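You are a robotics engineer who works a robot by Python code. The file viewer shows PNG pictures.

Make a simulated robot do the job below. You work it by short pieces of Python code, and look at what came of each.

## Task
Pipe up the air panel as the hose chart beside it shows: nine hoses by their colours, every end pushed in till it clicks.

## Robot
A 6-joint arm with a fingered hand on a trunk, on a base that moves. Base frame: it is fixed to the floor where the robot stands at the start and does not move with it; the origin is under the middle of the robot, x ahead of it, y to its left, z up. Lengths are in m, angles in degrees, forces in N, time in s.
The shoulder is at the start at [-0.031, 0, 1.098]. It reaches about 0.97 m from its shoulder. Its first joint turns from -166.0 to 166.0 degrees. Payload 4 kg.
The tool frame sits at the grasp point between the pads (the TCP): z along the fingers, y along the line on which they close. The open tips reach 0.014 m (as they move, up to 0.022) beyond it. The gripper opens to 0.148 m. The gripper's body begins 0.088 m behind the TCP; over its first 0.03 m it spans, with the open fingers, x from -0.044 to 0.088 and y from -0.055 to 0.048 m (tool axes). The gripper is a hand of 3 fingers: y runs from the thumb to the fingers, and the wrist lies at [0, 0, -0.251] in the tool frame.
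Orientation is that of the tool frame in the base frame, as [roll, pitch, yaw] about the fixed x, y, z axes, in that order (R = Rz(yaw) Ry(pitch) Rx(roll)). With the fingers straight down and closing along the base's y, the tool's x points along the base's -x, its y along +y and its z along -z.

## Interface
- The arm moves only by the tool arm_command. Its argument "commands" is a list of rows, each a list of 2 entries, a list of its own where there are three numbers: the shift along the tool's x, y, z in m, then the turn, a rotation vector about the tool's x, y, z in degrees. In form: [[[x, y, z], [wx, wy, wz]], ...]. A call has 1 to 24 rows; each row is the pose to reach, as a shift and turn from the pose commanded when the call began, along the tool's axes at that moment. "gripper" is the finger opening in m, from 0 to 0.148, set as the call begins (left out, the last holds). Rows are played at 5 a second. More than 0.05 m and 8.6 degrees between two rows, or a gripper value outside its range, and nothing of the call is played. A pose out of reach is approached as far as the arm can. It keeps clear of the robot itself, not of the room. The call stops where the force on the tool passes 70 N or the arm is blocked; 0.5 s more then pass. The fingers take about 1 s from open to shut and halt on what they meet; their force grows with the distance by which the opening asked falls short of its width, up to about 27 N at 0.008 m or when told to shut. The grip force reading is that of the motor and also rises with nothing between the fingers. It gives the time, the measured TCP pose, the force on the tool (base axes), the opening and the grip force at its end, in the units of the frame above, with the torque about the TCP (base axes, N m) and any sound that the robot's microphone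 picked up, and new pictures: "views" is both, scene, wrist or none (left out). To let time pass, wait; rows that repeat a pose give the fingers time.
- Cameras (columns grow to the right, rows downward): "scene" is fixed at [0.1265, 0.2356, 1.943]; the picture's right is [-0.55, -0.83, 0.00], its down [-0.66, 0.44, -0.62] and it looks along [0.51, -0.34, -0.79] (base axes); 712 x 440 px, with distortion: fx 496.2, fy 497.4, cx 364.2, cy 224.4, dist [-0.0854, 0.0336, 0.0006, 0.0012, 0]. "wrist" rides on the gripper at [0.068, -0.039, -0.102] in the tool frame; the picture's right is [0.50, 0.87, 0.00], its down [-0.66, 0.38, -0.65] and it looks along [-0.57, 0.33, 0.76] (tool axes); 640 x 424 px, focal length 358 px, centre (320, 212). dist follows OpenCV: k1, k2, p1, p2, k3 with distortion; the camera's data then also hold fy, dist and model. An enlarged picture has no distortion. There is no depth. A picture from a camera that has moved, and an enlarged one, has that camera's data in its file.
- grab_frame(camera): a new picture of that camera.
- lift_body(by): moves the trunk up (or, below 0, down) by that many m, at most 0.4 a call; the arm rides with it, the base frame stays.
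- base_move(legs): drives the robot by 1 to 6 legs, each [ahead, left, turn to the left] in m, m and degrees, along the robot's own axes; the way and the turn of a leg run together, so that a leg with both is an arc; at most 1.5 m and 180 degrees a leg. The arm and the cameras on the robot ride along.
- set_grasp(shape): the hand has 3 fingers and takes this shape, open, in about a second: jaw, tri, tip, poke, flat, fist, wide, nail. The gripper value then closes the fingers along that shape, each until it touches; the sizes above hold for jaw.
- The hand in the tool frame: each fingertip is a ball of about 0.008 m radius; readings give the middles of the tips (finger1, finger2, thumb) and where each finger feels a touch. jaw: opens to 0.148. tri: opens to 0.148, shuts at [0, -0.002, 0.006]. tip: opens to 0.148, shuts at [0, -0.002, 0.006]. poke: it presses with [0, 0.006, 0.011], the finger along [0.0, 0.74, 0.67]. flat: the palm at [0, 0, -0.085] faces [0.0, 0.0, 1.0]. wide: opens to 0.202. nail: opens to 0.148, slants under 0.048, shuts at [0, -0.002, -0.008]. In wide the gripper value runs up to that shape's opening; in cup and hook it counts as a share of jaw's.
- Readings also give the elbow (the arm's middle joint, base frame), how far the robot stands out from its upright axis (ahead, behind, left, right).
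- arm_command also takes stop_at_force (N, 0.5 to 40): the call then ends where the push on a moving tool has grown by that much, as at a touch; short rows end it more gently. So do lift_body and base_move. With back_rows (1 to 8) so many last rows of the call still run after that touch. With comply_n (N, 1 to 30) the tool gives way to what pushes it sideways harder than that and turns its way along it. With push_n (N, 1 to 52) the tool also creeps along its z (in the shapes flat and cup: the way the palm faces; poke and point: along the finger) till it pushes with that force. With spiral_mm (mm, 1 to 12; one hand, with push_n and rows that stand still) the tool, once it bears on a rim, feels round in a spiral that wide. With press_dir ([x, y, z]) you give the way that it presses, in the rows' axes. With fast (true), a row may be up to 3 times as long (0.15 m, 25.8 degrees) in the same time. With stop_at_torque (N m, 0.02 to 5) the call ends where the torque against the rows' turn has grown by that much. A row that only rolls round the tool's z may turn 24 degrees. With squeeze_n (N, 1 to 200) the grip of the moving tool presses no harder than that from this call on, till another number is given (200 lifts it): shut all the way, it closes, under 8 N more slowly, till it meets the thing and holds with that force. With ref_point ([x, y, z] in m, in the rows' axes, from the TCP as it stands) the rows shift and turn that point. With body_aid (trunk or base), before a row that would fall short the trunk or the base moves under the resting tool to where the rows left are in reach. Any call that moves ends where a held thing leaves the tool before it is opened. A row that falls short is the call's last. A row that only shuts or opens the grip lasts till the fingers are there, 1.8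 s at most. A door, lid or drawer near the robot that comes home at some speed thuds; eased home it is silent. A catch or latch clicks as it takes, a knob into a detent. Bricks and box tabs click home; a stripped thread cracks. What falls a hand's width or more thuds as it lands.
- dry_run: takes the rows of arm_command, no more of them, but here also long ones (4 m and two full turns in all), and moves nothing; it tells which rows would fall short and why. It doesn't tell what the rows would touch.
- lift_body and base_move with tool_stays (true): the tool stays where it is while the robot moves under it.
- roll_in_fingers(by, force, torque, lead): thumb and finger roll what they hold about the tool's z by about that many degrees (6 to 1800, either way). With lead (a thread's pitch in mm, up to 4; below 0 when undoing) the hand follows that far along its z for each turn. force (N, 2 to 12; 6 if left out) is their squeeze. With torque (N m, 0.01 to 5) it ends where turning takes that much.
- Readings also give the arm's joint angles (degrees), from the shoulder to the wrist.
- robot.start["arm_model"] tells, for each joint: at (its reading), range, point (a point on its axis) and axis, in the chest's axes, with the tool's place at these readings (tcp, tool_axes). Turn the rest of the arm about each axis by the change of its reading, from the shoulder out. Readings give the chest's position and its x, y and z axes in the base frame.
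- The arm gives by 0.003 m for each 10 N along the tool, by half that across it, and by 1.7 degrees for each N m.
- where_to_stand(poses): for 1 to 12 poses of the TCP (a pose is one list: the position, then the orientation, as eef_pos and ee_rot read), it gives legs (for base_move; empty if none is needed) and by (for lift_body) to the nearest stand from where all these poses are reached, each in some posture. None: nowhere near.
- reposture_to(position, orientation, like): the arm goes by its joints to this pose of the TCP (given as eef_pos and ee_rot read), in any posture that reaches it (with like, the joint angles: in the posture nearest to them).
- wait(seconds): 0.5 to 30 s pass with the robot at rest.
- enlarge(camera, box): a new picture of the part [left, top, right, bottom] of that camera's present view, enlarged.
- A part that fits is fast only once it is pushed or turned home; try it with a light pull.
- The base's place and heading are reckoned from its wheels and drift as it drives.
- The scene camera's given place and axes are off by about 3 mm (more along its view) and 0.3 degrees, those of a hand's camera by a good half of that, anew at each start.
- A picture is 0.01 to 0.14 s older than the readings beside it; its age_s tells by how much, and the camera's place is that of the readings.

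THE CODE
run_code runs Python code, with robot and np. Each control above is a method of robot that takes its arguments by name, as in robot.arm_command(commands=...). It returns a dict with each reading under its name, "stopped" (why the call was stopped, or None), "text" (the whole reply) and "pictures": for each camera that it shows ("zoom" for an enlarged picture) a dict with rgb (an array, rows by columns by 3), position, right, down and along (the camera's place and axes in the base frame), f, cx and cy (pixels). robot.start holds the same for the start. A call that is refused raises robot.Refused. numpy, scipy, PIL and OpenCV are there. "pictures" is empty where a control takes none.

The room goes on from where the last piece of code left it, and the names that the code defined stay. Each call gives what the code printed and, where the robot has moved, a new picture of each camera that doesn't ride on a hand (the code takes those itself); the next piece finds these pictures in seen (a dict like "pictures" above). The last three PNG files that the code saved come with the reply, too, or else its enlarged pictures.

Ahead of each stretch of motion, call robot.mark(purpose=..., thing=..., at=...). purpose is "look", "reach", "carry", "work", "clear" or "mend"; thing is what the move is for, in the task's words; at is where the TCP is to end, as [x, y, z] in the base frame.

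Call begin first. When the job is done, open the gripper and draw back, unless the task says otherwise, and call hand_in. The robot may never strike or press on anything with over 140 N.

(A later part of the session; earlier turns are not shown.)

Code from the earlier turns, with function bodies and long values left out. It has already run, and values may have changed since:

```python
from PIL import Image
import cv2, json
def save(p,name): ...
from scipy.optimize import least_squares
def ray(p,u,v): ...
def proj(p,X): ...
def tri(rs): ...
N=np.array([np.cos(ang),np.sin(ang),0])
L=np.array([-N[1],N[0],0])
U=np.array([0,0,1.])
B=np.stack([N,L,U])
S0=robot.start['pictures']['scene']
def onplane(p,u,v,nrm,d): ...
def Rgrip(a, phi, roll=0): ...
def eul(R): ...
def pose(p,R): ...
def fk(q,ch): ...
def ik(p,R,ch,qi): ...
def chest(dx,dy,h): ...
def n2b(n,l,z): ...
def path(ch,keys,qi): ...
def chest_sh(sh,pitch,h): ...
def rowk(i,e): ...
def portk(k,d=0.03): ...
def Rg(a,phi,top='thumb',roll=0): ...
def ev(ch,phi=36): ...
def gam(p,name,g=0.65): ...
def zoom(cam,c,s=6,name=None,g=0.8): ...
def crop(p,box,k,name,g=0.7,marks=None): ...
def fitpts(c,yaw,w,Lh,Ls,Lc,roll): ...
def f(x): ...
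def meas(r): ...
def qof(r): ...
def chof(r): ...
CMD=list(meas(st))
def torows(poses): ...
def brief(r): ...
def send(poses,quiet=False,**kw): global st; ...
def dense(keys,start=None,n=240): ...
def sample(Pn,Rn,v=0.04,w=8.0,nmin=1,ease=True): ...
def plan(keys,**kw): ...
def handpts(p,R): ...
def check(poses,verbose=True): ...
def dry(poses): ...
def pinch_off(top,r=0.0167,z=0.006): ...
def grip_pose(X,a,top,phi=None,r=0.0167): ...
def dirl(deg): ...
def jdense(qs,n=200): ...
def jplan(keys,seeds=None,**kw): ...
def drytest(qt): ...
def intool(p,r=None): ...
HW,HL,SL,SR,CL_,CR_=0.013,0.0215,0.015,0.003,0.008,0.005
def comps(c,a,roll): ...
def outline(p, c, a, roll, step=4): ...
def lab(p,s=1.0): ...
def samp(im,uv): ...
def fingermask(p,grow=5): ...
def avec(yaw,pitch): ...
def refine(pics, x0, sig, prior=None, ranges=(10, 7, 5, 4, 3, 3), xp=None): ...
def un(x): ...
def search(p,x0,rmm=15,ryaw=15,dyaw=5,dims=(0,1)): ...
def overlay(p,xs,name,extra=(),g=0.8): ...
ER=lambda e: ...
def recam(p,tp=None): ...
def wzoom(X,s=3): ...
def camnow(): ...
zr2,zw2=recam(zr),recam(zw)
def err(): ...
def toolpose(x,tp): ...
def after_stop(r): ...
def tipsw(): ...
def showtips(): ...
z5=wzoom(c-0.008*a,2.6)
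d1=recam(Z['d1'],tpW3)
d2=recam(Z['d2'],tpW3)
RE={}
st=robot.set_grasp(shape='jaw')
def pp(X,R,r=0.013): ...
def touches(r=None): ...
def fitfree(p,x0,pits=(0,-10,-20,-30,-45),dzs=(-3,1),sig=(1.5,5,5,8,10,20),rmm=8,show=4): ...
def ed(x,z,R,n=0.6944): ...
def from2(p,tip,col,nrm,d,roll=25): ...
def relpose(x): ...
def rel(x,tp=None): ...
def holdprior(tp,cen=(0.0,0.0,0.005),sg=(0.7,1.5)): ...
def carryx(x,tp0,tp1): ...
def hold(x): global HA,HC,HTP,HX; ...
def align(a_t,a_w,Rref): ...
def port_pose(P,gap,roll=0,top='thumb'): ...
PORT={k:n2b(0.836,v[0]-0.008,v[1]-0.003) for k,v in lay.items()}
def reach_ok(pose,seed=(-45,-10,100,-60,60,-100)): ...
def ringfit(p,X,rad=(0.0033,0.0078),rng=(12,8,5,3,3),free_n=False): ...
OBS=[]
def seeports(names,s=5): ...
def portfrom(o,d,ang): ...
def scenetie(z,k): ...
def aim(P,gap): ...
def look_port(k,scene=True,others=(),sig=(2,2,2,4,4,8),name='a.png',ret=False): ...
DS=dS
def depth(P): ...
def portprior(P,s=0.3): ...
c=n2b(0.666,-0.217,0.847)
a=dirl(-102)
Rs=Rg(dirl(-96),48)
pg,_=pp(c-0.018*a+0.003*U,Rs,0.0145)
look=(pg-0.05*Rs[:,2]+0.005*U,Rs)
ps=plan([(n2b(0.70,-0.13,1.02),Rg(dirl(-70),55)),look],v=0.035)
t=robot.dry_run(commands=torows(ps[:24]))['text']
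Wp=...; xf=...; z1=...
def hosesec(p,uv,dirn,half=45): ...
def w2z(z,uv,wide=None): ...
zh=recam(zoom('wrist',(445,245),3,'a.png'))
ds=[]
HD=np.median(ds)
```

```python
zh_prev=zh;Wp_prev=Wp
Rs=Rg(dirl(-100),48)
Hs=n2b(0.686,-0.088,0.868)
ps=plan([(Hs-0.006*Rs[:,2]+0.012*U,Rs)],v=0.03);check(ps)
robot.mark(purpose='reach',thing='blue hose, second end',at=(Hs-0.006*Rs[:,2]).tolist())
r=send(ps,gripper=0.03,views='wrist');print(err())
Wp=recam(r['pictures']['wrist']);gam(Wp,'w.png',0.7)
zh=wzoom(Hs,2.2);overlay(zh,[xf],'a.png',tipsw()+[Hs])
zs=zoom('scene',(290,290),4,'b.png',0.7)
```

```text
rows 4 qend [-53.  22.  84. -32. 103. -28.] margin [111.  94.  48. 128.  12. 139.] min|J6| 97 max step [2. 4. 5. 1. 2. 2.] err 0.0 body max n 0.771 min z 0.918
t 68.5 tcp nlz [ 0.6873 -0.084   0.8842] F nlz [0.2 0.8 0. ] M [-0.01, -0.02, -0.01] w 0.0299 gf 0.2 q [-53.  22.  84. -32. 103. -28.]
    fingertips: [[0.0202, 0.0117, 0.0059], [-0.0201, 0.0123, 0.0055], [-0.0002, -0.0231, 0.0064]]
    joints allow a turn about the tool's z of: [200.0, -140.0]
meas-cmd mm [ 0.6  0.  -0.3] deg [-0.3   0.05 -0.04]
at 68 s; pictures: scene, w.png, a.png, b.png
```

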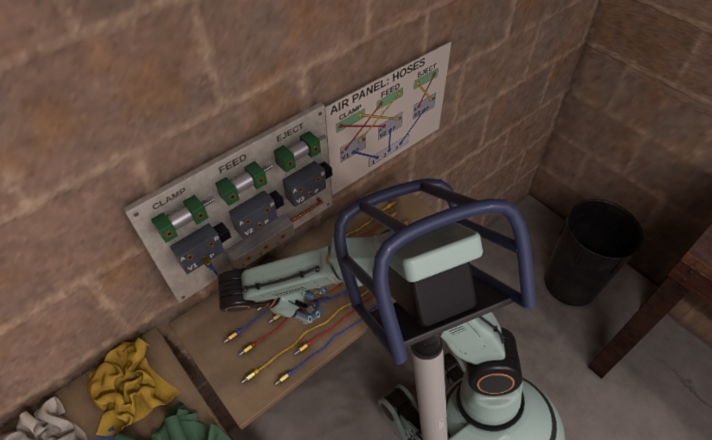

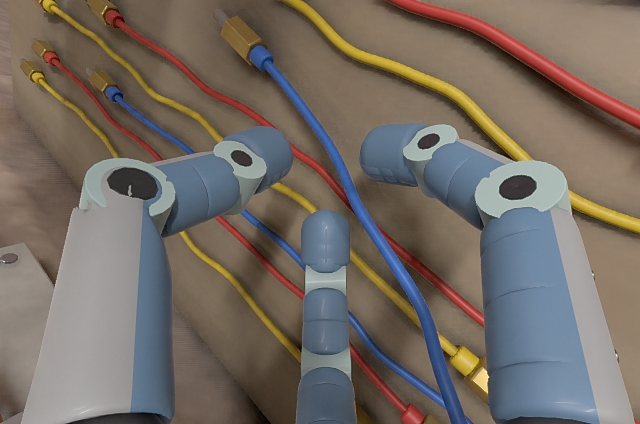

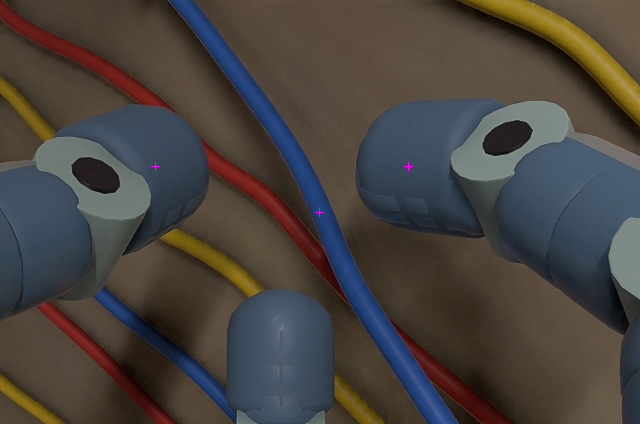

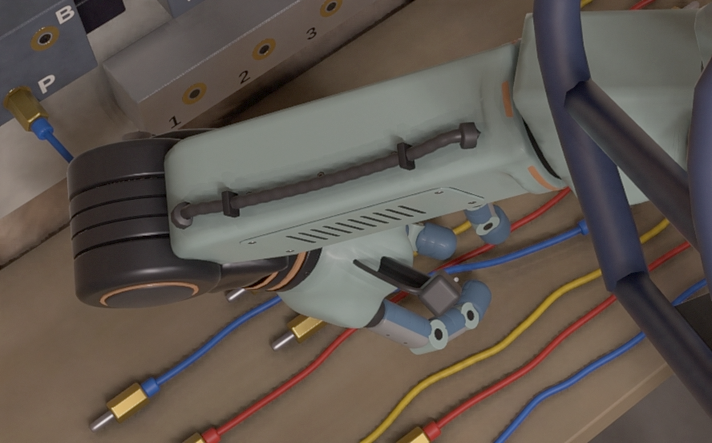

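```python
def tracehose(pics,uvw,d,nstep,step=16,half=26):
    # follow the hose in the wide picture's pixels, measuring in the zooms
    cam=camnow();out=[];uvw=np.array(uvw,float);d=np.array(d,float)/np.linalg.norm(d)
    for i in range(nstep):
        z=max(pics,key=lambda z:min(*w2z(z,uvw),*(np.array([640,424])-w2z(z,uvw))))
        try: o,r0,ang,u2,d2=hosesec(z,w2z(z,uvw),d,half)
        except Exception as ex: break
        uvw=proj(cam,o+0.15*r0);out.append((o,r0,ang,uvw.copy()));d=d2;uvw=uvw+step*d
    return out
zA=recam(zoom('wrist',(300,110),3));zB=recam(zoom('wrist',(360,210),3));zC=recam(zoom('wrist',(420,330),3))
tr=tracehose([zA,zB,zC],(278,75),(0.65,0.76),22,half=27)
o,r0,ang,_=tr[0];print('dia at collar',ang*(0.8465-o[2])/r0[2])
for o,r0,ang,uv in tr: print(np.round(uv),np.round(B@(o+r0*0.004/ang)*1000,1),np.round(B@(o+r0*0.0042/ang)*1000,1))
```

```text
dia at collar 0.004115495250775747
[277.  75.] [ 673.3 -150.1  850.4] [ 675.5 -155.9  843.6]
[288.  88.] [ 675.2 -141.3  851.2] [ 677.6 -146.7  844.4]
[297. 101.] [ 677.4 -133.   852. ] [ 679.8 -137.9  845.3]
[307. 113.] [ 679.5 -124.8  852.9] [ 682.  -129.4  846.2]
[316. 126.] [ 681.7 -117.3  853.3] [ 684.4 -121.4  846.6]
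[325. 139.] [ 683.5 -109.2  855.1] [ 686.3 -112.9  848.5]
[334. 153.] [ 685.8 -101.7  856.6] [ 688.7 -105.1  850.1]
[341. 167.] [687.2 -93.6 861. ] [690.1 -96.5 854.7]
[347. 182.] [688.5 -86.  865.9] [691.5 -88.5 859.8]
[353. 197.] [687.9 -77.6 873.8] [690.9 -79.7 868.2]
[360. 211.] [689.8 -71.7 875.7] [692.9 -73.6 870.1]
[369. 225.] [690.9 -65.7 877.9] [694.  -67.3 872.4]
[378. 238.] [691.5 -59.8 880.3] [694.7 -61.1 875. ]
[386. 252.] [692.4 -54.4 882. ] [695.6 -55.4 876.8]
[395. 265.] [693.3 -49.2 883.6] [696.6 -49.9 878.4]
[404. 278.] [694.1 -44.2 885.3] [697.4 -44.7 880.2]
[413. 292.] [696.3 -39.6 885. ] [699.7 -39.9 879.8]
[420. 306.] [696.7 -35.1 887.7] [700.1 -35.1 882.7]
[426. 321.] [699.6 -30.9 887.5] [703.2 -30.7 882.5]
[431. 336.] [701.4 -27.1 889.7] [705.1 -26.8 884.8]
[435. 352.] [700.6 -24.  895.1] [704.2 -23.4 890.5]
[439. 367.] [702.4 -20.6 896.9] [706.1 -19.9 892.4]
at 68 s; pictures: 212_zoom.png, 213_zoom.png, 214_zoom.png
```

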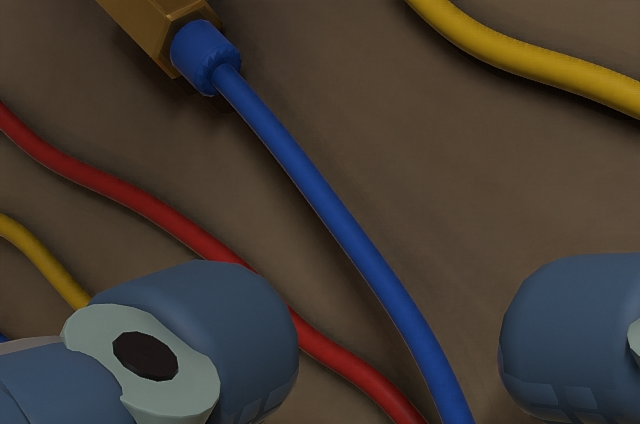

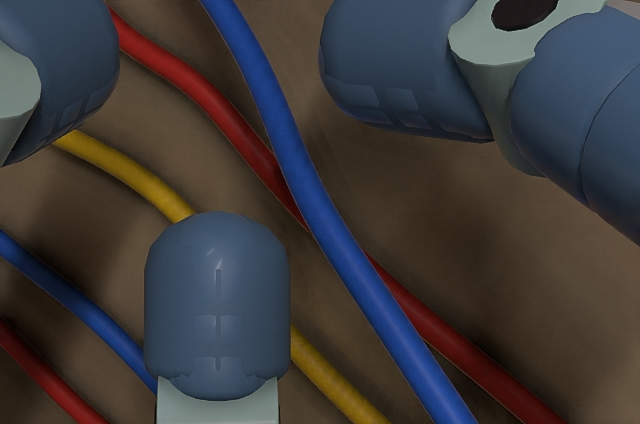

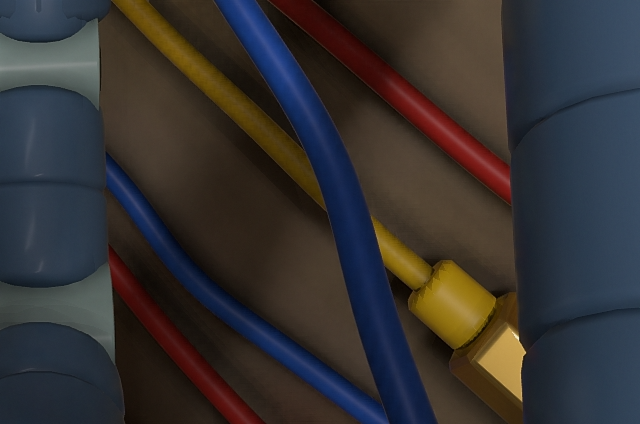

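```python
def cage(X,R): return (X-0.006*R[:,2],R)
Hs=n2b(0.689,-0.084,0.8615)
r=send(plan([cage(Hs,Rs)],v=0.012),quiet=True)
r=send([tuple(CMD)]*2,gripper=0.005,squeeze_n=1.5);showtips();print(err())
zh=wzoom(Hs,2.6);overlay(zh,[],'a.png',tipsw(),0.65)
```

```text
t 70.7 tcp nlz [ 0.691  -0.0814  0.8662] F nlz [ 0.1 -0.   0.5] M [0.05, 0.01, 0.02] w 0.0082 gf 1.0 q [-52.  24.  84. -32. 101. -27.]
    mean force: [-0.03, 0.26, -0.06]
    fingertips: [[0.0096, 0.0046, 0.0049], [-0.0096, 0.0048, 0.0053], [-0.0004, -0.0107, 0.0056]]
    joints allow a turn about the tool's z of: [200.0, -140.0]
tips nlz mm [[681.6, -79.6, 859.5], [700.5, -83.0, 859.1], [689.4, -92.9, 869.2]]
meas-cmd mm [ 1.3 -1.3  0.2] deg [-0.21 -0.06 -0.04]
at 71 s; pictures: scene, a.png
```

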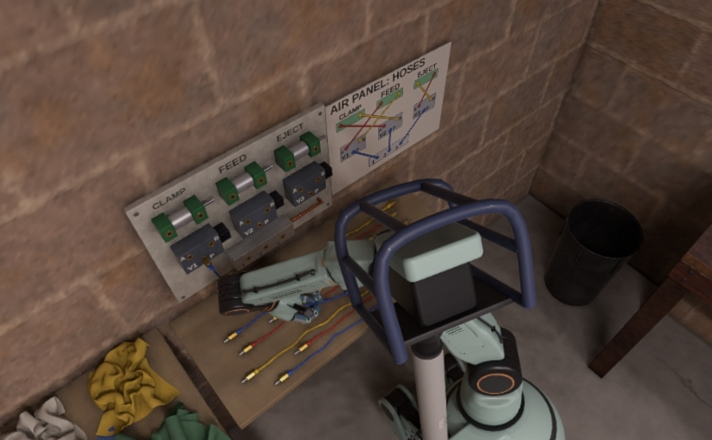

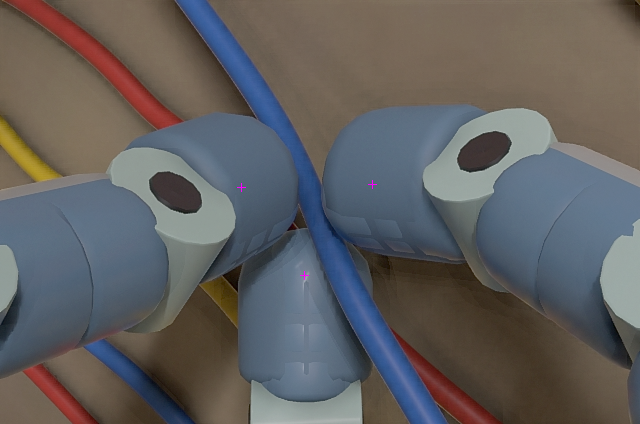

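```python
ps=plan([cage(n2b(0.679,-0.125,0.860),Rs),cage(n2b(0.670,-0.166,0.859),Rs)],v=0.014)
robot.mark(purpose='reach',thing='blue hose, second end',at=ps[-1][0].tolist())
r=send(ps,views='wrist');showtips();print(err())
zh=wzoom(meas(st)[0]+0.02*dirl(-100)-0.005*U,2.2);overlay(zh,[xf],'a.png',tipsw(),0.65)
```

```text
t 72.7 tcp nlz [ 0.6727 -0.1625  0.8656] F nlz [0.9 2.3 1.6] M [0.03, -0.01, -0.02] w 0.0079 gf 1.5 q [-47.  14.  99. -34.  94. -28.]
    fingertips: [[0.0093, 0.0041, 0.0055], [-0.0082, 0.0043, 0.005], [-0.0005, -0.0099, 0.0049]]
    joints allow a turn about the tool's z of: [200.0, -140.0]
tips nlz mm [[663.5, -161.5, 858.8], [680.8, -164.1, 859.0], [671.4, -173.1, 868.6]]
meas-cmd mm [ 2.  -0.5  2.1] deg [-0.21 -0.06 -0.04]
at 73 s; pictures: scene, a.png
```

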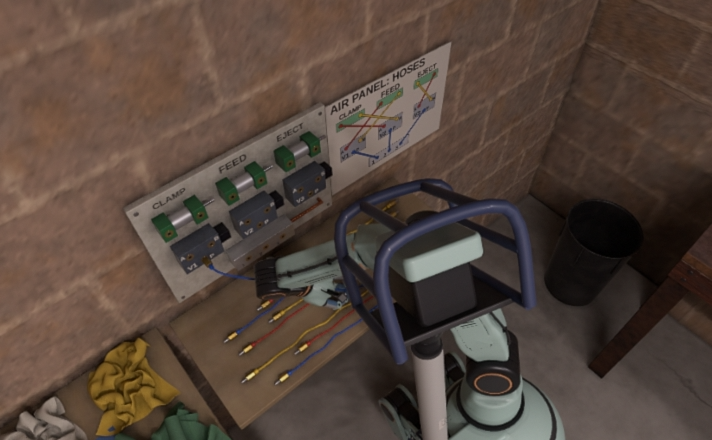

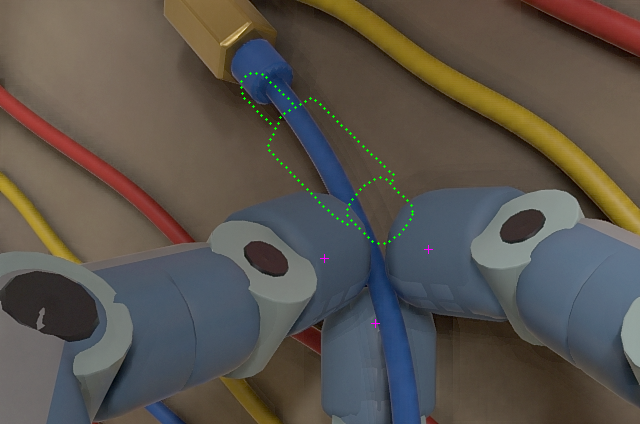

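```python
R2=Rg(dirl(-108),50)
ps=plan([cage(n2b(0.667,-0.20,0.863),Rg(dirl(-104),49)),cage(n2b(0.664,-0.245,0.867),R2)],v=0.005,ease=False)
print(len(ps))
r=send(ps,stop_at_force=3,views='wrist');showtips();print(err())
zh=wzoom(meas(st)[0]+0.015*meas(st)[1][:,2],2.4);overlay(zh,[],'a.png',tipsw(),0.65)
```

```text
16
t 76.4 tcp nlz [ 0.6664 -0.2314  0.8718] F nlz [0.2 1.1 1. ] M [0.0, 0.02, -0.02] w 0.008 gf 1.4 q [-38.   8. 105. -33.  91. -30.]
    fingertips: [[0.0097, 0.0058, 0.0047], [-0.0082, 0.0043, 0.005], [-0.0006, -0.0108, 0.0048]]
    touch: [[0.0055, 0.0031, 0.0074], [-0.0018, 0.0029, 0.0082], [0.002, -0.0057, 0.0082]]
    joints allow a turn about the tool's z of: [200.0, -140.0]
    stopped in row 16: the force on the tool changed by as much as was asked; the commanded pose now lies on the row's line, as far along as the tool got
tips nlz mm [[657.6, -227.1, 864.4], [674.3, -233.8, 865.2], [663.6, -242.4, 875.0]]
meas-cmd mm [0. 0. 0.] deg [0. 0. 0.]
at 77 s; pictures: scene, a.png
```

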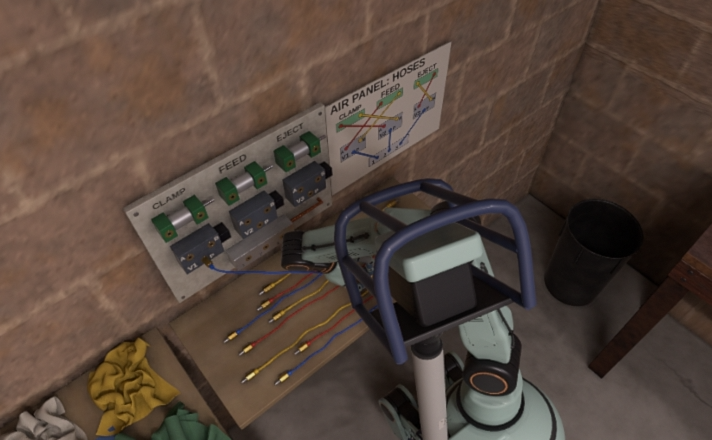

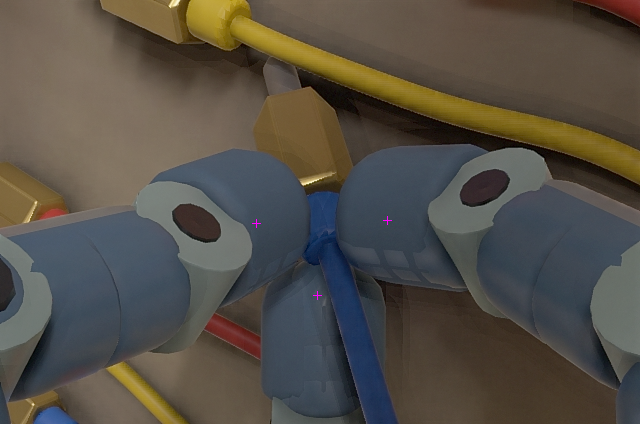

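```python
t,R=meas(st)
def fithand(z,tip=None,col=None,x0=None,sg=(1.0,2.0),cen=(-0.001,0.003,0.005),extra=()):
    t,R=meas(st)
    if x0 is None: x0,ln=from2(z,tip,col,R[:,0],t@R[:,0]+cen[0],roll=0)
    res=[refine([z,*extra],[*x0[:5],ro],[4,5,5,10,10,10],prior=holdprior((t,R),cen,sg)) for ro in(0,15,30,45)]
    xh,sd,e=min(res,key=lambda b:b[2]);print(np.round(xh,1),np.round(sd,1),round(e,3),rel(xh));return xh
xh=fithand(zh,(277,68),(325,250));overlay(zh,[xh],'b.png',tipsw(),0.65)
a=un(xh)[1];p0=CMD[0].copy()
r=send([(p0+d/1000*a,CMD[1]) for d in(2,4,6,8,10)],gripper=0.011,stop_at_force=3);showtips()
z=wzoom(meas(st)[0]+0.015*meas(st)[1][:,2],2.4);x2=fithand(z,x0=xh);overlay(z,[x2],'a.png',tipsw(),0.65)
```

```text
[ 655.7 -259.2  846.5 -113.5  -33.    47.7] [0.3 0.6 1.  0.6 0.7 2.5] 0.087 front [ 2.  -6.6 38.5] tip [  3.3 -11.   52.7] axis [ 0.09  -0.29   0.953] off 17.7
t 78.0 tcp nlz [ 0.6635 -0.238   0.8665] F nlz [-0.7  0.5  0.9] M [0.03, -0.01, 0.02] w 0.0104 gf 0.0 q [-37.   7. 107. -33.  89. -30.]
    fingertips: [[0.0124, 0.0067, 0.0065], [-0.0135, 0.0064, 0.0059], [0.0003, -0.014, 0.0064]]
    touch: [[0.0061, 0.0037, 0.0051], [-0.0066, 0.0042, 0.0045], -]
    joints allow a turn about the tool's z of: [200.0, -140.0]
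tips nlz mm [[652.0, -233.3, 857.2], [676.7, -241.0, 857.9], [658.7, -252.0, 870.6]]
[ 656.5 -259.6  847.1 -111.3  -34.8   29.4] [0.4 0.6 1.  0.8 1.  6.5] 0.053 front [ 0.2 -5.  29.4] tip [ 1.  -8.9 43.9] axis [ 0.057 -0.263  0.963] off 15.6
at 78 s; pictures: scene, b.png, a.png
```

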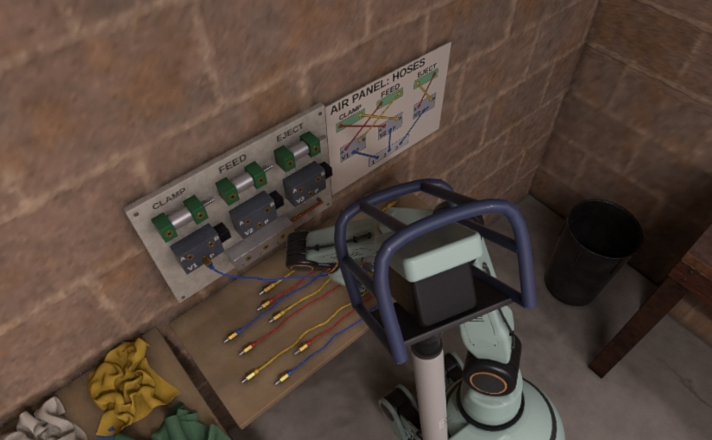

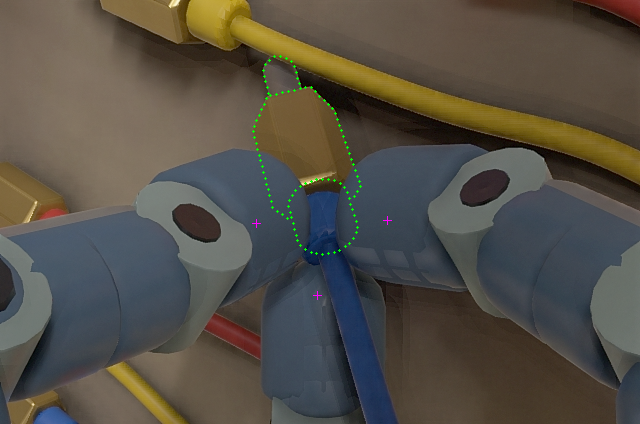

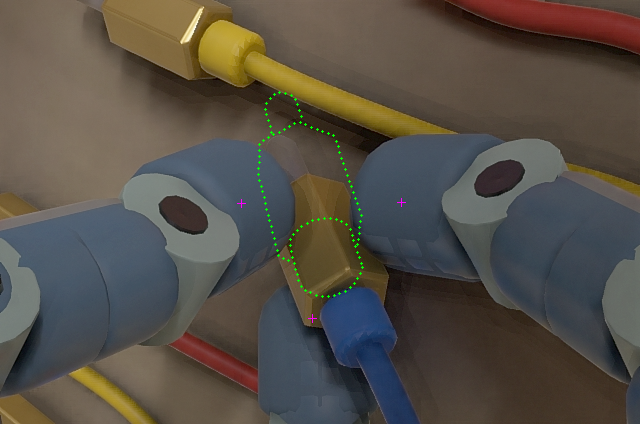

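```python
x2=fithand(z,(281,148),(370,345));overlay(z,[x2],'a.png',tipsw(),0.65);relpose(x2)
```

```text
[ 660.1 -250.4  855.6 -113.5  -24.3   26.9] [0.3 0.4 0.6 0.7 0.9 2.6] 0.073 front [-0.5 -3.  16.6] tip [ 1.  -9.4 30.1] axis [ 0.097 -0.432  0.897] off 26.3
tips (s,side,up) mm [[12.0, -14.2, -3.7], [14.9, 11.5, -4.2], [4.3, -0.6, 14.4]]
at 78 s; pictures: a.png
```

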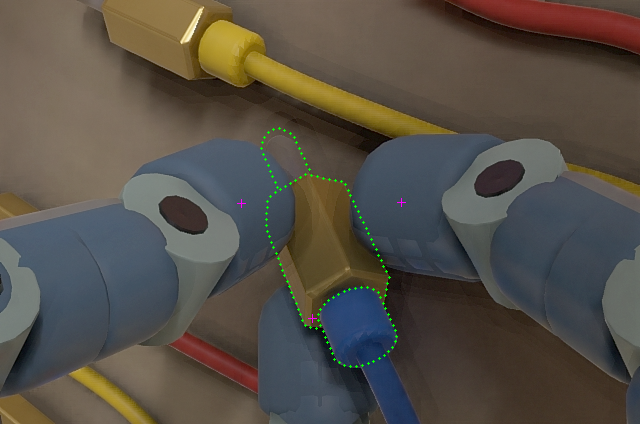

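```python
r=send([tuple(CMD)]*2,gripper=0.0,squeeze_n=10);showtips()
k1=(CMD[0]+0.03*U+0.02*L,CMD[1])
robot.mark(purpose='carry',thing='blue hose, second end to manifold 1',at=(PORT['M1']-0.03*N).tolist())
tp0=meas(st);r=send(plan([k1],v=0.02))
x=carryx(x2,tp0,meas(st));z=wzoom(un(x)[0]-0.005*un(x)[1],2.6);gam(z,'b.png',0.65)
xh=fithand(z,x0=x);overlay(z,[xh],'a.png',tipsw(),0.65);relpose(xh)
```

```text
t 79.2 tcp nlz [ 0.6635 -0.2381  0.8665] F nlz [-0.2  0.5  0.5] M [-0.01, -0.01, 0.01] w 0.011 gf 10.1 q [-37.   7. 107. -33.  89. -30.]
    mean force: [-0.18, 0.09, 0.11]
    fingertips: [[0.0114, 0.0057, 0.0046], [-0.0114, 0.0058, 0.0051], [0.0003, -0.0108, 0.0053]]
    touch: [[0.0063, 0.0029, 0.0041], [-0.0068, 0.0042, 0.004], [0.0, -0.006, 0.0062]]
    joints allow a turn about the tool's z of: [200.0, -140.0]
tips nlz mm [[653.1, -233.3, 859.3], [674.7, -240.4, 858.9], [659.7, -249.1, 869.4]]
t 80.3 tcp nlz [ 0.662  -0.2183  0.8952] F nlz [-0.5  0.4 -0.5] M [-0.01, -0.02, -0.01] w 0.011 gf 10.1 q [-40.   6. 102. -32.  95. -30.]
    fingertips: [[0.0114, 0.0057, 0.0046], [-0.0114, 0.0058, 0.0051], [0.0003, -0.0108, 0.0053]]
    touch: [[0.0061, 0.0036, 0.004], [-0.0064, 0.0043, 0.0039], [0.0003, -0.0067, 0.0056]]
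    joints allow a turn about the tool's z of: [200.0, -140.0]
[ 659.4 -228.9  883.5 -113.9  -32.4   26. ] [0.3 0.4 0.6 0.8 0.8 2.4] 0.056 front [-0.7 -0.9 15.9] tip [ 0.8 -5.4 30.2] axis [ 0.096 -0.3    0.949] off 18.4
tips (s,side,up) mm [[11.6, -13.4, -2.1], [13.3, 9.3, -3.6], [7.0, -0.9, 12.8]]
at 80 s; pictures: scene, b.png, a.png
```

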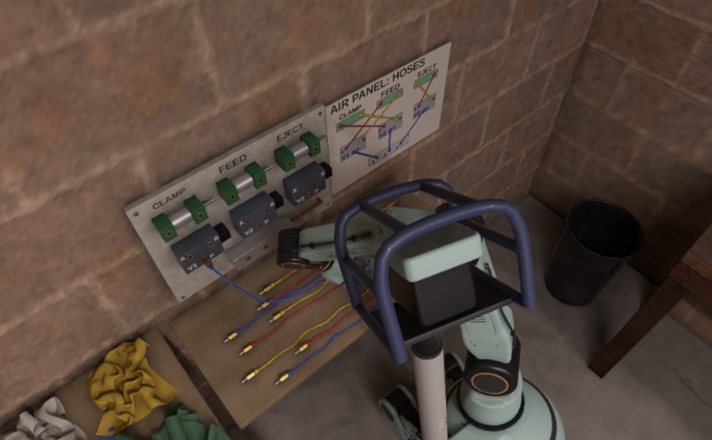

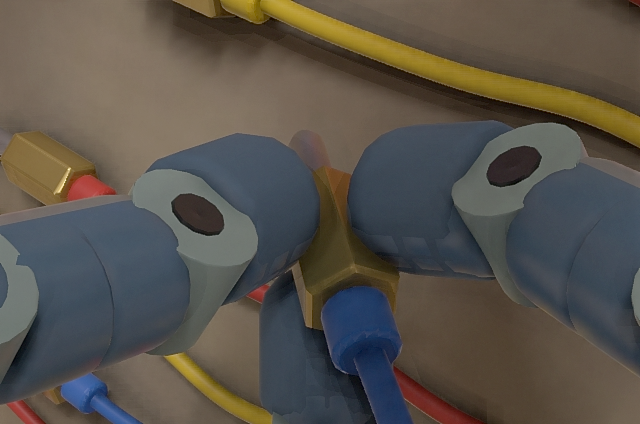

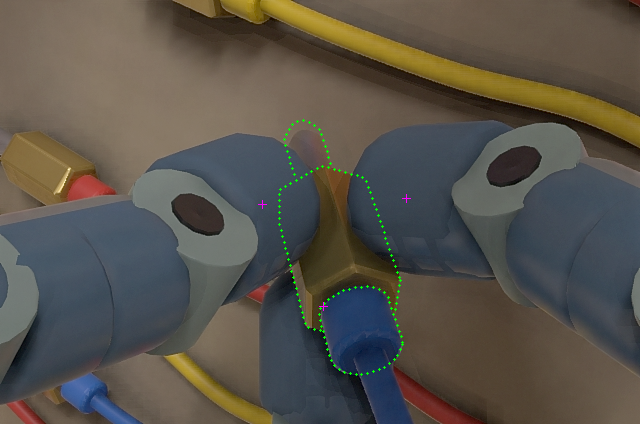

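```python
hold(xh)
def go(ps,**kw):
    t=robot.dry_run(commands=torows(ps[:24]))['text'].split('\n')[0]
    if not t.startswith('every'): print('NOT SENT:',t);return None
    return send(ps,**kw)
pre=port_pose(PORT['M1'],0.025,0)
k1=(n2b(0.70,-0.14,0.96),align(HA,avec(-65,-18),Rg(dirl(-65),45)));k2=(n2b(0.755,-0.04,0.975),align(HA,avec(-18,-3),Rg(dirl(-18),33)))
ps=plan([k1,k2,pre],v=0.035);Q=check(ps);print(np.round(Q[::3]))
r=go(ps,views='wrist')
if r:
    print(err());Wp=recam(r['pictures']['wrist']);overlay(Wp,[],'w.png',list(PORT.values()),0.7)
    look_port('M1',others=['M2'],sig=(3,3,3,8,8,10))
```

```text
rows 16 qend [ -59.   -2.  127. -113.   54.  -53.] margin [ 97.  82.  20.  51.  17. 115.] min|J6| 54 max step [4. 1. 3. 8. 8. 3.] err 0.0 body max n 0.758 min z 0.938
[[ -40.    6.  102.  -32.   95.  -30.]
 [ -49.    6.  103.  -43.   98.  -38.]
 [ -59.    5.  106.  -56.   96.  -47.]
 [ -65.    3.  112.  -69.   88.  -54.]
 [ -67.    1.  119.  -86.   77.  -57.]
 [ -61.   -2.  126. -109.   58.  -55.]]
t 84.0 tcp nlz [ 0.7829 -0.0097  0.9695] F nlz [-0.2 -0.1 -1.1] M [0.01, -0.02, -0.01] w 0.0105 gf 9.5 q [ -59.   -2.  127. -114.   54.  -52.]
    fingertips: [[0.0094, 0.0074, 0.0049], [-0.0101, 0.0066, 0.0045], [-0.0002, -0.0096, 0.0048]]
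    touch: [[0.006, 0.0043, 0.0055], [-0.006, 0.0041, 0.005], [0.0001, -0.0058, 0.0057]]
    joints allow a turn about the tool's z of: [220.0, -120.0]
meas-cmd mm [ 0.4 -2.9 -2.3] deg [-0.1  -0.01 -0.04]
M1 [837.8  -4.9 969.2] r 8.53 sd 0.04 48
M2 [837.6 -55.3 969.1] r 8.54 sd 0.01 24
port [837.3  -5.2 969.4] tip-port [-24.9  -2.5  -3.1] yaw,pitch [1.1 0.1] sd [0.2 0.2 0.2 0.4 0.3 2.7] e 0.096
front [-0.4 -1.3 15. ] tip [ 0.7 -5.9 29.2] axis [ 0.076 -0.302  0.95 ] off 18.1
at 84 s; pictures: scene, w.png, a.png
```

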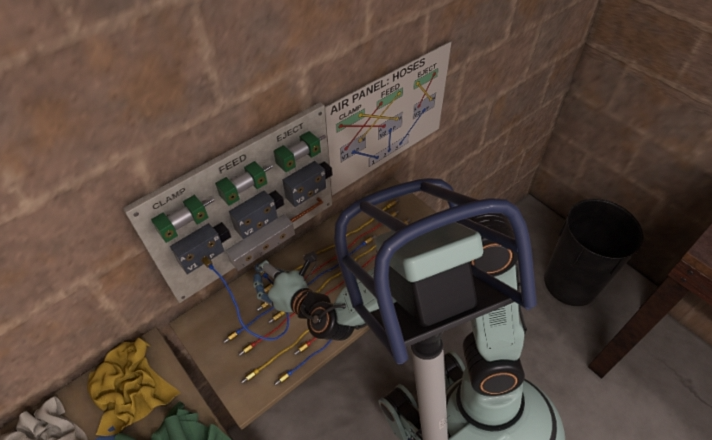

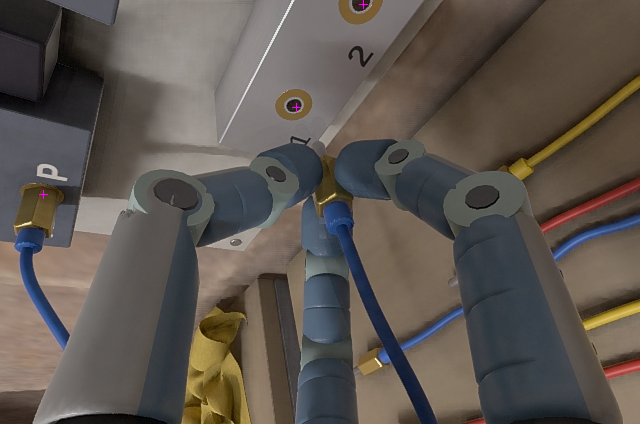

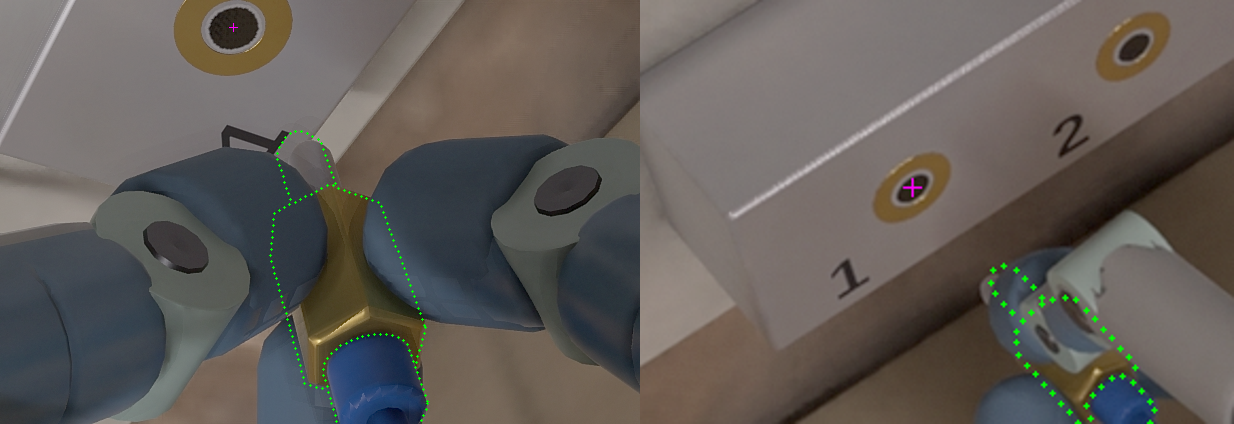

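```python
def fingercaps(r=None):
    r=r or st;t,R=meas(r);caps=[]
    for f,az in zip(r['fingertips'],(30,150,270)):
        e=np.array([np.cos(np.radians(az)),np.sin(np.radians(az)),0]);z=np.array([0,0,1.]);T=np.array(f)
        J1=T+0.023*(e*np.sin(np.radians(36))-z*np.cos(np.radians(36)));J2=J1+0.032*(e*np.sin(np.radians(35))-z*np.cos(np.radians(35)));J3=e*0.036-0.085*z
        caps+=[(T-0.001*z,J1,0.0100),(J1,J2,0.0105),(J2,J3,0.012)]
    return [(t+R@a,t+R@b,rr) for a,b,rr in caps]
def hidden(o,X,caps):
    s=np.linspace(0,0.09,91);d=o-X;d/=np.linalg.norm(d,axis=1)[:,None];Q=X[:,None]+s[None,:,None]*d[:,None];h=np.zeros(len(X),bool)
    for a,b,rr in caps:
        u=b-a;k=np.clip((Q-a)@u/(u@u),0,1);h|=(np.linalg.norm(Q-a-k[...,None]*u,axis=2)<rr).any(1)
    return h
def vis(p,x,o):
    C=comps(*un(x));off=np.cumsum([0]+[len(c) for c in C]);A=np.vstack(C);k=off[o[:,0].astype(int)]
    X=A[k+o[:,1].astype(int)]*(1-o[:,3:4])+A[k+o[:,2].astype(int)]*o[:,3:4]
    return ~hidden(np.array(p['position']),X,p.get('caps') or fingercaps())
def refine(pics,x0,sig,prior=None,ranges=(10,7,5,4,3,3),xp=None):
    x=np.array(x0,float);xp=np.array(x0 if xp is None else xp,float);sig=np.array(sig,float)
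    ims=[lab(p) for p in pics]
    for rg0 in ranges:
        data=[]
        for p,im in zip(pics,ims):
            far=np.linalg.norm(un(x)[0]-p['position'])>0.6;rg=max(rg0*0.6,2.5) if far else rg0
            o=outline(p,*un(x),3 if far else 4);n=o[:,4:6];q=o[:,6:8]
            ok=(q[:,0]>3)&(q[:,1]>3)&(q[:,0]<im.shape[1]-4)&(q[:,1]<im.shape[0]-4)&vis(p,x,o)
            o,n,q=o[ok],n[ok],q[ok]
            if len(o)<3: continue
            ds=np.arange(-rg-1,rg+1.01,0.5);pr=samp(im,q[:,None]+ds[None,:,None]*n[:,None])
            g=np.linalg.norm(pr[:,4:]-pr[:,:-4],axis=2);d=ds[2:-2]
            b=(g*np.exp(-0.5*(d/rg)**2)).argmax(1);w=np.clip(g[np.arange(len(b)),b]/5,0,1)
            data.append((p,o,n,q+d[b][:,None]*n,w))
        def f(x):
            C=comps(*un(x));rs=[]
            for p,o,n,tg,w in data:
                UV=[proj(p,c) for c in C];off=np.cumsum([0]+[len(c) for c in C]);A=np.vstack(UV)
                k=off[o[:,0].astype(int)];q=A[k+o[:,1].astype(int)]*(1-o[:,3:4])+A[k+o[:,2].astype(int)]*o[:,3:4]
                e=((q-tg)*n).sum(1);rs.append(0.4*w*np.sign(e)*np.sqrt(2.25*np.log1p(e*e/2.25)))
            rs.append((x-xp)/sig)
            if prior: rs.append(prior(x))
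            return np.concatenate(rs)
        s=least_squares(f,x,x_scale=np.minimum(sig,2));x=s.x
    cov=np.linalg.inv(s.jac.T@s.jac)
    return x,np.sqrt(np.diag(cov)),2*s.cost/max(sum((d[4]**2).sum() for d in data),1)
def draw(p,xs,extra=(),g=0.7):
    a=(255*(np.asarray(p['rgb']).astype(float)/255)**g).astype(np.uint8).copy()
    for x in xs:
        o=outline(p,*un(x),7);v=vis(p,x,o)
        for q,k in zip(o[:,6:8],v): cv2.circle(a,(int(round(q[0])),int(round(q[1]))),1 if k else 0,(0,255,0) if k else (255,120,0),-1)
    for X in extra:
        q=proj(p,X);cv2.drawMarker(a,(int(round(q[0])),int(round(q[1]))),(255,0,255),cv2.MARKER_CROSS,9,1)
    return a
def overlay(p,xs,name,extra=(),g=0.7): Image.fromarray(draw(p,xs,extra,g)).save(name)
P=PORT['M1'];x=HX.copy();c,a,_=un(x)
z=wzoom(c-0.008*a,3.2);zs=zoom('scene',proj(S0,P-0.012*N),6);zs2,dS,sd,n=scenetie(zs,'M1');print(B@dS)
for pics in([z],[z,zs2]):
  for dy,dp in((0,0),(5,0),(5,-4),(0,-4)):
    xj,sd,e=refine(pics,x+[0,0,0,dy,dp,0],[3,3,3,8,8,10]);print(np.round(xj,1),np.round(sd,1),round(e,3),rel(xj))
overlay(z,[xj],'a.png',tipsw());crop(zs,(340,210,480,330),6,'b.png',0.6)
print(proj(zs2,un(xj)[0]+SL*un(xj)[1])*6-np.array([340,210])*6)
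```

```text
[-0.     -0.0011  0.0054]
[798.4  -7.6 965.4  -0.2   0.7  30.5] [0.4 0.3 0.4 0.5 0.4 3.4] 0.123 front [-0.7 -0.9 16.2] tip [ 0.8 -5.5 30.4] axis [ 0.099 -0.312  0.945] off 19.1
[798.5  -7.2 965.9   4.   -1.4  25.3] [0.7 0.5 0.5 0.5 0.4 4.8] 0.237 front [-1.  -1.4 16.2] tip [-0.7 -5.5 30.6] axis [ 0.024 -0.278  0.96 ] off 16.2
[799.5  -6.4 963.7   4.1  -4.3  25.6] [0.6 0.5 0.5 0.4 0.4 2.6] 0.165 front [-1.8  0.4 17.8] tip [-1.5 -3.1 32.4] axis [ 0.023 -0.229  0.973] off 13.3
[799.2  -6.6 963.9   4.   -4.3  26.6] [0.6 0.5 0.5 0.4 0.4 2.4] 0.173 front [-1.6  0.3 17.5] tip [-1.3 -3.2 32.1] axis [ 0.024 -0.23   0.973] off 13.4
[797.6  -8.1 966.1   0.6   0.3  30.3] [0.2 0.2 0.2 0.4 0.3 2.9] 0.132 front [-0.2 -1.2 15.1] tip [ 1.1 -5.8 29.4] axis [ 0.085 -0.305  0.949] off 18.5
[798.6  -7.1 965.8   4.1  -1.4  23.2] [0.2 0.2 0.2 0.4 0.3 3.8] 0.213 front [-1.1 -1.3 16.3] tip [-0.8 -5.5 30.7] axis [ 0.023 -0.279  0.96 ] off 16.2
[798.8  -6.9 964.2   4.2  -4.3  26.9] [0.2 0.2 0.2 0.3 0.3 2.3] 0.164 front [-1.4  0.1 17. ] tip [-1.1 -3.3 31.6] axis [ 0.022 -0.23   0.973] off 13.4
[797.4  -7.5 964.9   2.3  -2.5  36.8] [0.2 0.2 0.2 0.3 0.4 2.9] 0.122 front [-0.9 -0.1 15.4] tip [-0.1 -4.  29.9] axis [ 0.055 -0.259  0.964] off 15.4
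[262.5212 260.0392]
at 84 s; pictures: a.png, b.png
```

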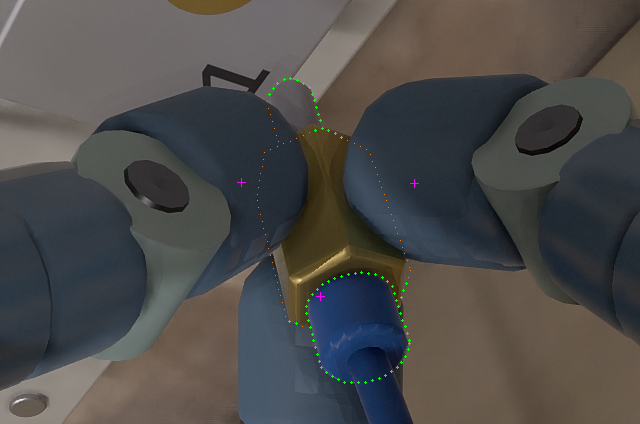

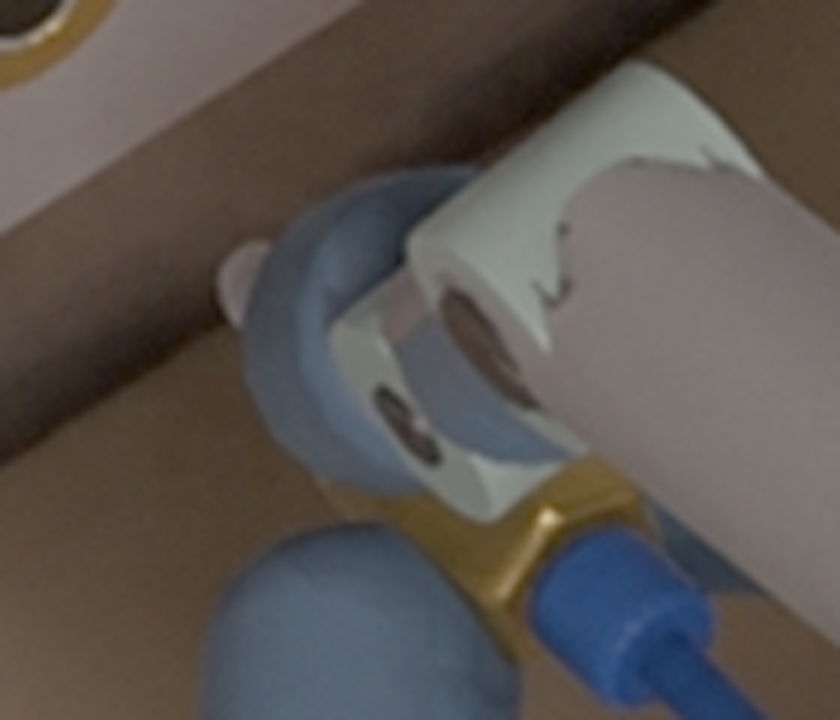

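```python
SH=dict(HL=21.5,SL=15.,SR=3.,CH=2.,TR=1.8,CL=8.,CR=5.,HC=1.,CC=0.8)
def setshape():
    global HL,SL,SR,CL_,CR_
    HL,SL,SR,CL_,CR_=[SH[k]/1000 for k in('HL','SL','SR','CL','CR')]
def comps(c,a,roll):
    a=a/np.linalg.norm(a);s=np.cross(U,a)
    if np.linalg.norm(s)<0.2: s=np.cross(N,a)
    s/=np.linalg.norm(s);w=np.cross(a,s)
    def ring(x,r,n,ph=0):
        t=np.arange(n)*2*np.pi/n+ph;return c+x*a+r*(np.cos(t)[:,None]*s+np.sin(t)[:,None]*w)
    rc=HW/np.sqrt(3);hc=SH['HC']/1000;cc=SH['CC']/1000
    stem=np.vstack([ring(0,SR,20),ring(SL-SH['CH']/1000,SR,20),ring(SL,SH['TR']/1000,20)])
    hexa=np.vstack([ring(0,rc-hc,6,roll),ring(-hc,rc,6,roll),ring(-HL+hc,rc,6,roll),ring(-HL,rc-hc,6,roll)])
    col=np.vstack([ring(-HL,CR_,20),ring(-HL-CL_+cc,CR_,20),ring(-HL-CL_,CR_-cc,20)])
    return [stem,hexa,col]
far=[(np.array([9.,9,9]),np.array([9.,9,9.1]),0.001)]
cal=[]
def addcal(p,x0,caps):
    p=dict(p);p['caps']=caps;x,_,e=refine([p],x0,[9,9,9,10,.01,10]);cal.append([p,x]);print(np.round(x,1),e)
def capsfor(p,op): 
    r=op/2+0.008;return fingercaps(dict(eef_pos=p['tcp'][0],ee_rot=eul(p['tcp'][1]),fingertips=[[.866*r,.5*r,.006],[-.866*r,.5*r,.006],[0,-r,.006]]))
addcal(zr2,[707.6,117.5,847,90,0,30],capsfor(zr2,0.032))
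addcal(z5,[759.6,127.7,847,94,0,37],capsfor(z5,0.0224))
addcal(z1,[664.9,-204.2,846.4,-98.7,0,-5],capsfor(z1,0.026))
for nm,p in[(8,d1),(5,d2),(3,d2)]: addcal(p,RE[nm],far)
keys=['HL','SL','SR','CH','TR','CL','CR','HC']
for it in range(5):
    data=[]
    for p,x in cal:
        im=lab(p);o=outline(p,*un(x),3);q=o[:,6:8];ok=vis(p,x,o)&(q>4).all(1)&(q[:,0]<635)&(q[:,1]<419);o=o[ok];q=o[:,6:8];n=o[:,4:6];rg=5
        ds=np.arange(-rg-1,rg+1.01,0.25);pr=samp(im,q[:,None]+ds[None,:,None]*n[:,None]);g=np.linalg.norm(pr[:,8:]-pr[:,:-8],axis=2);d=ds[4:-4]
        b=(g*np.exp(-0.5*(d/rg)**2)).argmax(1);data.append((o,n,q+d[b][:,None]*n,np.clip(g[np.arange(len(b)),b]/5,0,1)))
    def f(v):
        for k,val in zip(keys,v): SH[k]=val
        setshape();rs=[]
        for i,((p,x),(o,n,tg,w)) in enumerate(zip(cal,data)):
            xx=x.copy();xx[[0,1,2,3,5]]=v[8+5*i:13+5*i];C=comps(*un(xx));off=np.cumsum([0]+[len(c) for c in C]);A=proj(p,np.vstack(C))
            k=off[o[:,0].astype(int)];q=A[k+o[:,1].astype(int)]*(1-o[:,3:4])+A[k+o[:,2].astype(int)]*o[:,3:4];rs.append(w*((q-tg)*n).sum(1))
        return np.concatenate(rs)
    s=least_squares(f,np.r_[[SH[k] for k in keys],np.concatenate([x[[0,1,2,3,5]] for p,x in cal])],loss='cauchy',f_scale=0.8);f(s.x)
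    for i,cx in enumerate(cal): cx[1][[0,1,2,3,5]]=s.x[8+5*i:13+5*i]
print({k:round(v,2) for k,v in SH.items()},np.median(np.abs(s.fun)));print(np.round([x for p,x in cal],1))
Image.fromarray(np.hstack([draw(cal[0][0],[cal[0][1]])[30:280,150:360],draw(cal[1][0],[cal[1][1]])[80:330,220:430],draw(cal[2][0],[cal[2][1]])[120:370,270:480]])).resize((1260,500),Image.BICUBIC).save('a.png')
```

```text
[707.5 117.  849.4  89.5   0.   25.3] 0.12954698069150794
[758.2 126.6 848.9  94.2   0.   38.7] 0.16554836890513797
[ 664.9 -204.1  846.5  -98.4    0.    -5.9] 0.004310119262304103
[ 591.9 -363.1  851.8  -90.2   -0.    33. ] 0.07512287280055438
[ 694.9 -444.5  848.2  -86.8   -0.    30.8] 0.0751090814133907
[ 730.8 -438.5  847.3  -90.2   -0.    29.1] 0.08207219190419605
{'HL': np.float64(22.82), 'SL': np.float64(14.57), 'SR': np.float64(3.01), 'CH': np.float64(1.91), 'TR': np.float64(2.13), 'CL': np.float64(8.6), 'CR': np.float64(4.73), 'HC': np.float64(1.32), 'CC': 0.8} 0.24148737691428102
[[ 708.7  120.4  844.9   89.5    0.    29.8]
 [ 760.4  129.7  845.8   93.6    0.    31.9]
 [ 664.9 -204.4  846.4  -98.5    0.    -6. ]
 [ 594.5 -359.1  843.8  -90.2   -0.    29.8]
 [ 698.4 -443.2  842.1  -86.8   -0.    30.1]
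 [ 733.6 -437.8  842.9  -90.3   -0.    30.7]]
at 84 s; pictures: a.png
```

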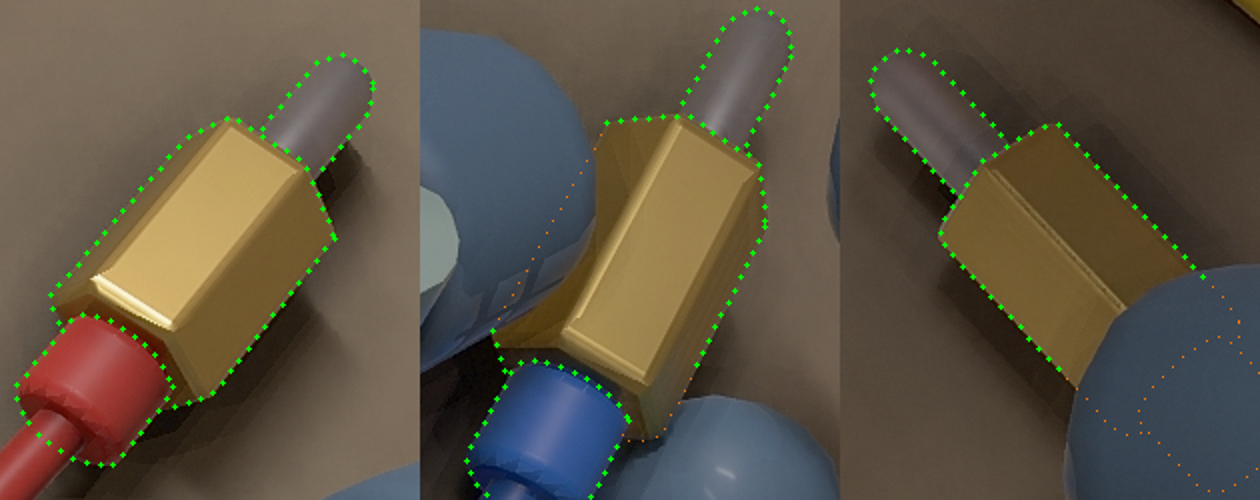

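```python
for k in SH: SH[k]=float(SH[k])
def multifit(pics,x,sig=(3,3,3,8,8,10),prior=None,starts=((0,0),(3,0),(-3,0),(0,3),(0,-3)),show=False):
    res=[]
    for dy,dp in starts:
        x0=x+np.array([0,0,0,dy,dp,0]);res.append(refine(pics,x0,sig,prior,xp=x))
        if show: print('  ',np.round(res[-1][0],1),round(res[-1][2],3))
    return min(res,key=lambda b:b[2])
xj2,sd,e=multifit([z,zs2],xj,show=True);print(np.round(xj2,1),np.round(sd,1),e,rel(xj2))
hold(xj2)
def look_port(k,others=(),sig=(2,2,2,5,5,8),name='a.png',scene=True,multi=True,seeit=True):
    global LP
    x=carryx(HX,HTP,meas(st));c,a,_=un(x)
    if seeit:
        n0=len(OBS);o=seeports([k]+list(others))
        if len(OBS)>n0 and OBS[n0]['k']==k: PORT[k]=portfrom(*o[k][:3])
        else: print('port fit refused')
    P=PORT[k]
    z=wzoom(c-0.004*a,3.0);pics=[z]
    if scene:
        zs=zoom('scene',proj(S0,P-0.014*N),6);zs2,dS,sd,n=scenetie(zs,k)
        if sd<0.3 and n>20 and np.linalg.norm(dS-DS)<0.004: pics.append(zs2)
        else: print('scene tie refused',np.round(B@dS*1000,1),round(sd,2),n)
    xj,sd,e=multifit(pics,x,sig) if multi else refine(pics,x,sig);hold(xj);c,a,_=un(xj);LP=pics
    print('port',np.round(B@P*1000,1),'tip-port',np.round(B@(c+SL*a-P)*1000,1),'yaw,pitch',np.round(xj[3:5],1),'sd',np.round(sd,1),'e',round(e,3));print(rel(xj))
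    im=draw(z,[xj],[P],0.65)
    if len(pics)>1: im=np.hstack([im,cv2.resize(draw(zs2,[xj],[P],0.6)[121:321,236:476],(509,424),interpolation=cv2.INTER_CUBIC)])
    Image.fromarray(im).save(name)
r=send(plan([aim(PORT['M1'],0.006)],v=0.012,w=6));print(err())
look_port('M1')
```

```text
[798.8  -6.9 964.4   3.7  -4.   31.1] 0.069
   [798.8  -6.9 964.4   3.6  -4.   30.8] 0.07
   [798.8  -6.9 964.4   3.7  -4.1  30.9] 0.062
   [798.8  -6.9 964.4   3.7  -4.1  30.6] 0.07
   [798.8  -6.9 964.4   3.7  -4.   31.1] 0.069
[798.8  -6.9 964.4   3.7  -4.1  30.9] [0.2 0.2 0.2 0.3 0.4 2.5] 0.06199950871971098 front [-1.3  0.  16.9] tip [-0.9 -3.4 31.1] axis [ 0.03  -0.233  0.972] off 13.6
t 85.0 tcp nlz [ 0.8019 -0.0041  0.9747] F nlz [0.1 0.7 0.8] M [-0.01, 0.01, -0.01] w 0.0097 gf 9.3 q [ -59.    2.  124. -115.   60.  -50.]
    fingertips: [[0.0094, 0.0074, 0.0049], [-0.0101, 0.0066, 0.0045], [-0.0002, -0.0096, 0.0048]]
    touch: [[0.006, 0.0043, 0.0051], [-0.0053, 0.0037, 0.0052], [0.0005, -0.0048, 0.0061]]
    joints allow a turn about the tool's z of: [220.0, -120.0]
meas-cmd mm [ 1.9 -0.2 -1. ] deg [-0.25  0.06 -0.21]
M1 [837.3  -5.6 969.5] r 8.44 sd 0.09 41
scene tie refused [ 0.  -0.7  6.1] 0.44 44
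port [838.3  -5.1 968.9] tip-port [-5.1  2.6  1.2] yaw,pitch [-0.3 -1. ] sd [0.5 0.3 0.3 0.3 0.3 2.7] e 0.035
front [-1.4  0.2 17.2] tip [-0.9 -3.  31.4] axis [ 0.032 -0.217  0.976] off 12.7
at 85 s; pictures: scene, a.png
```

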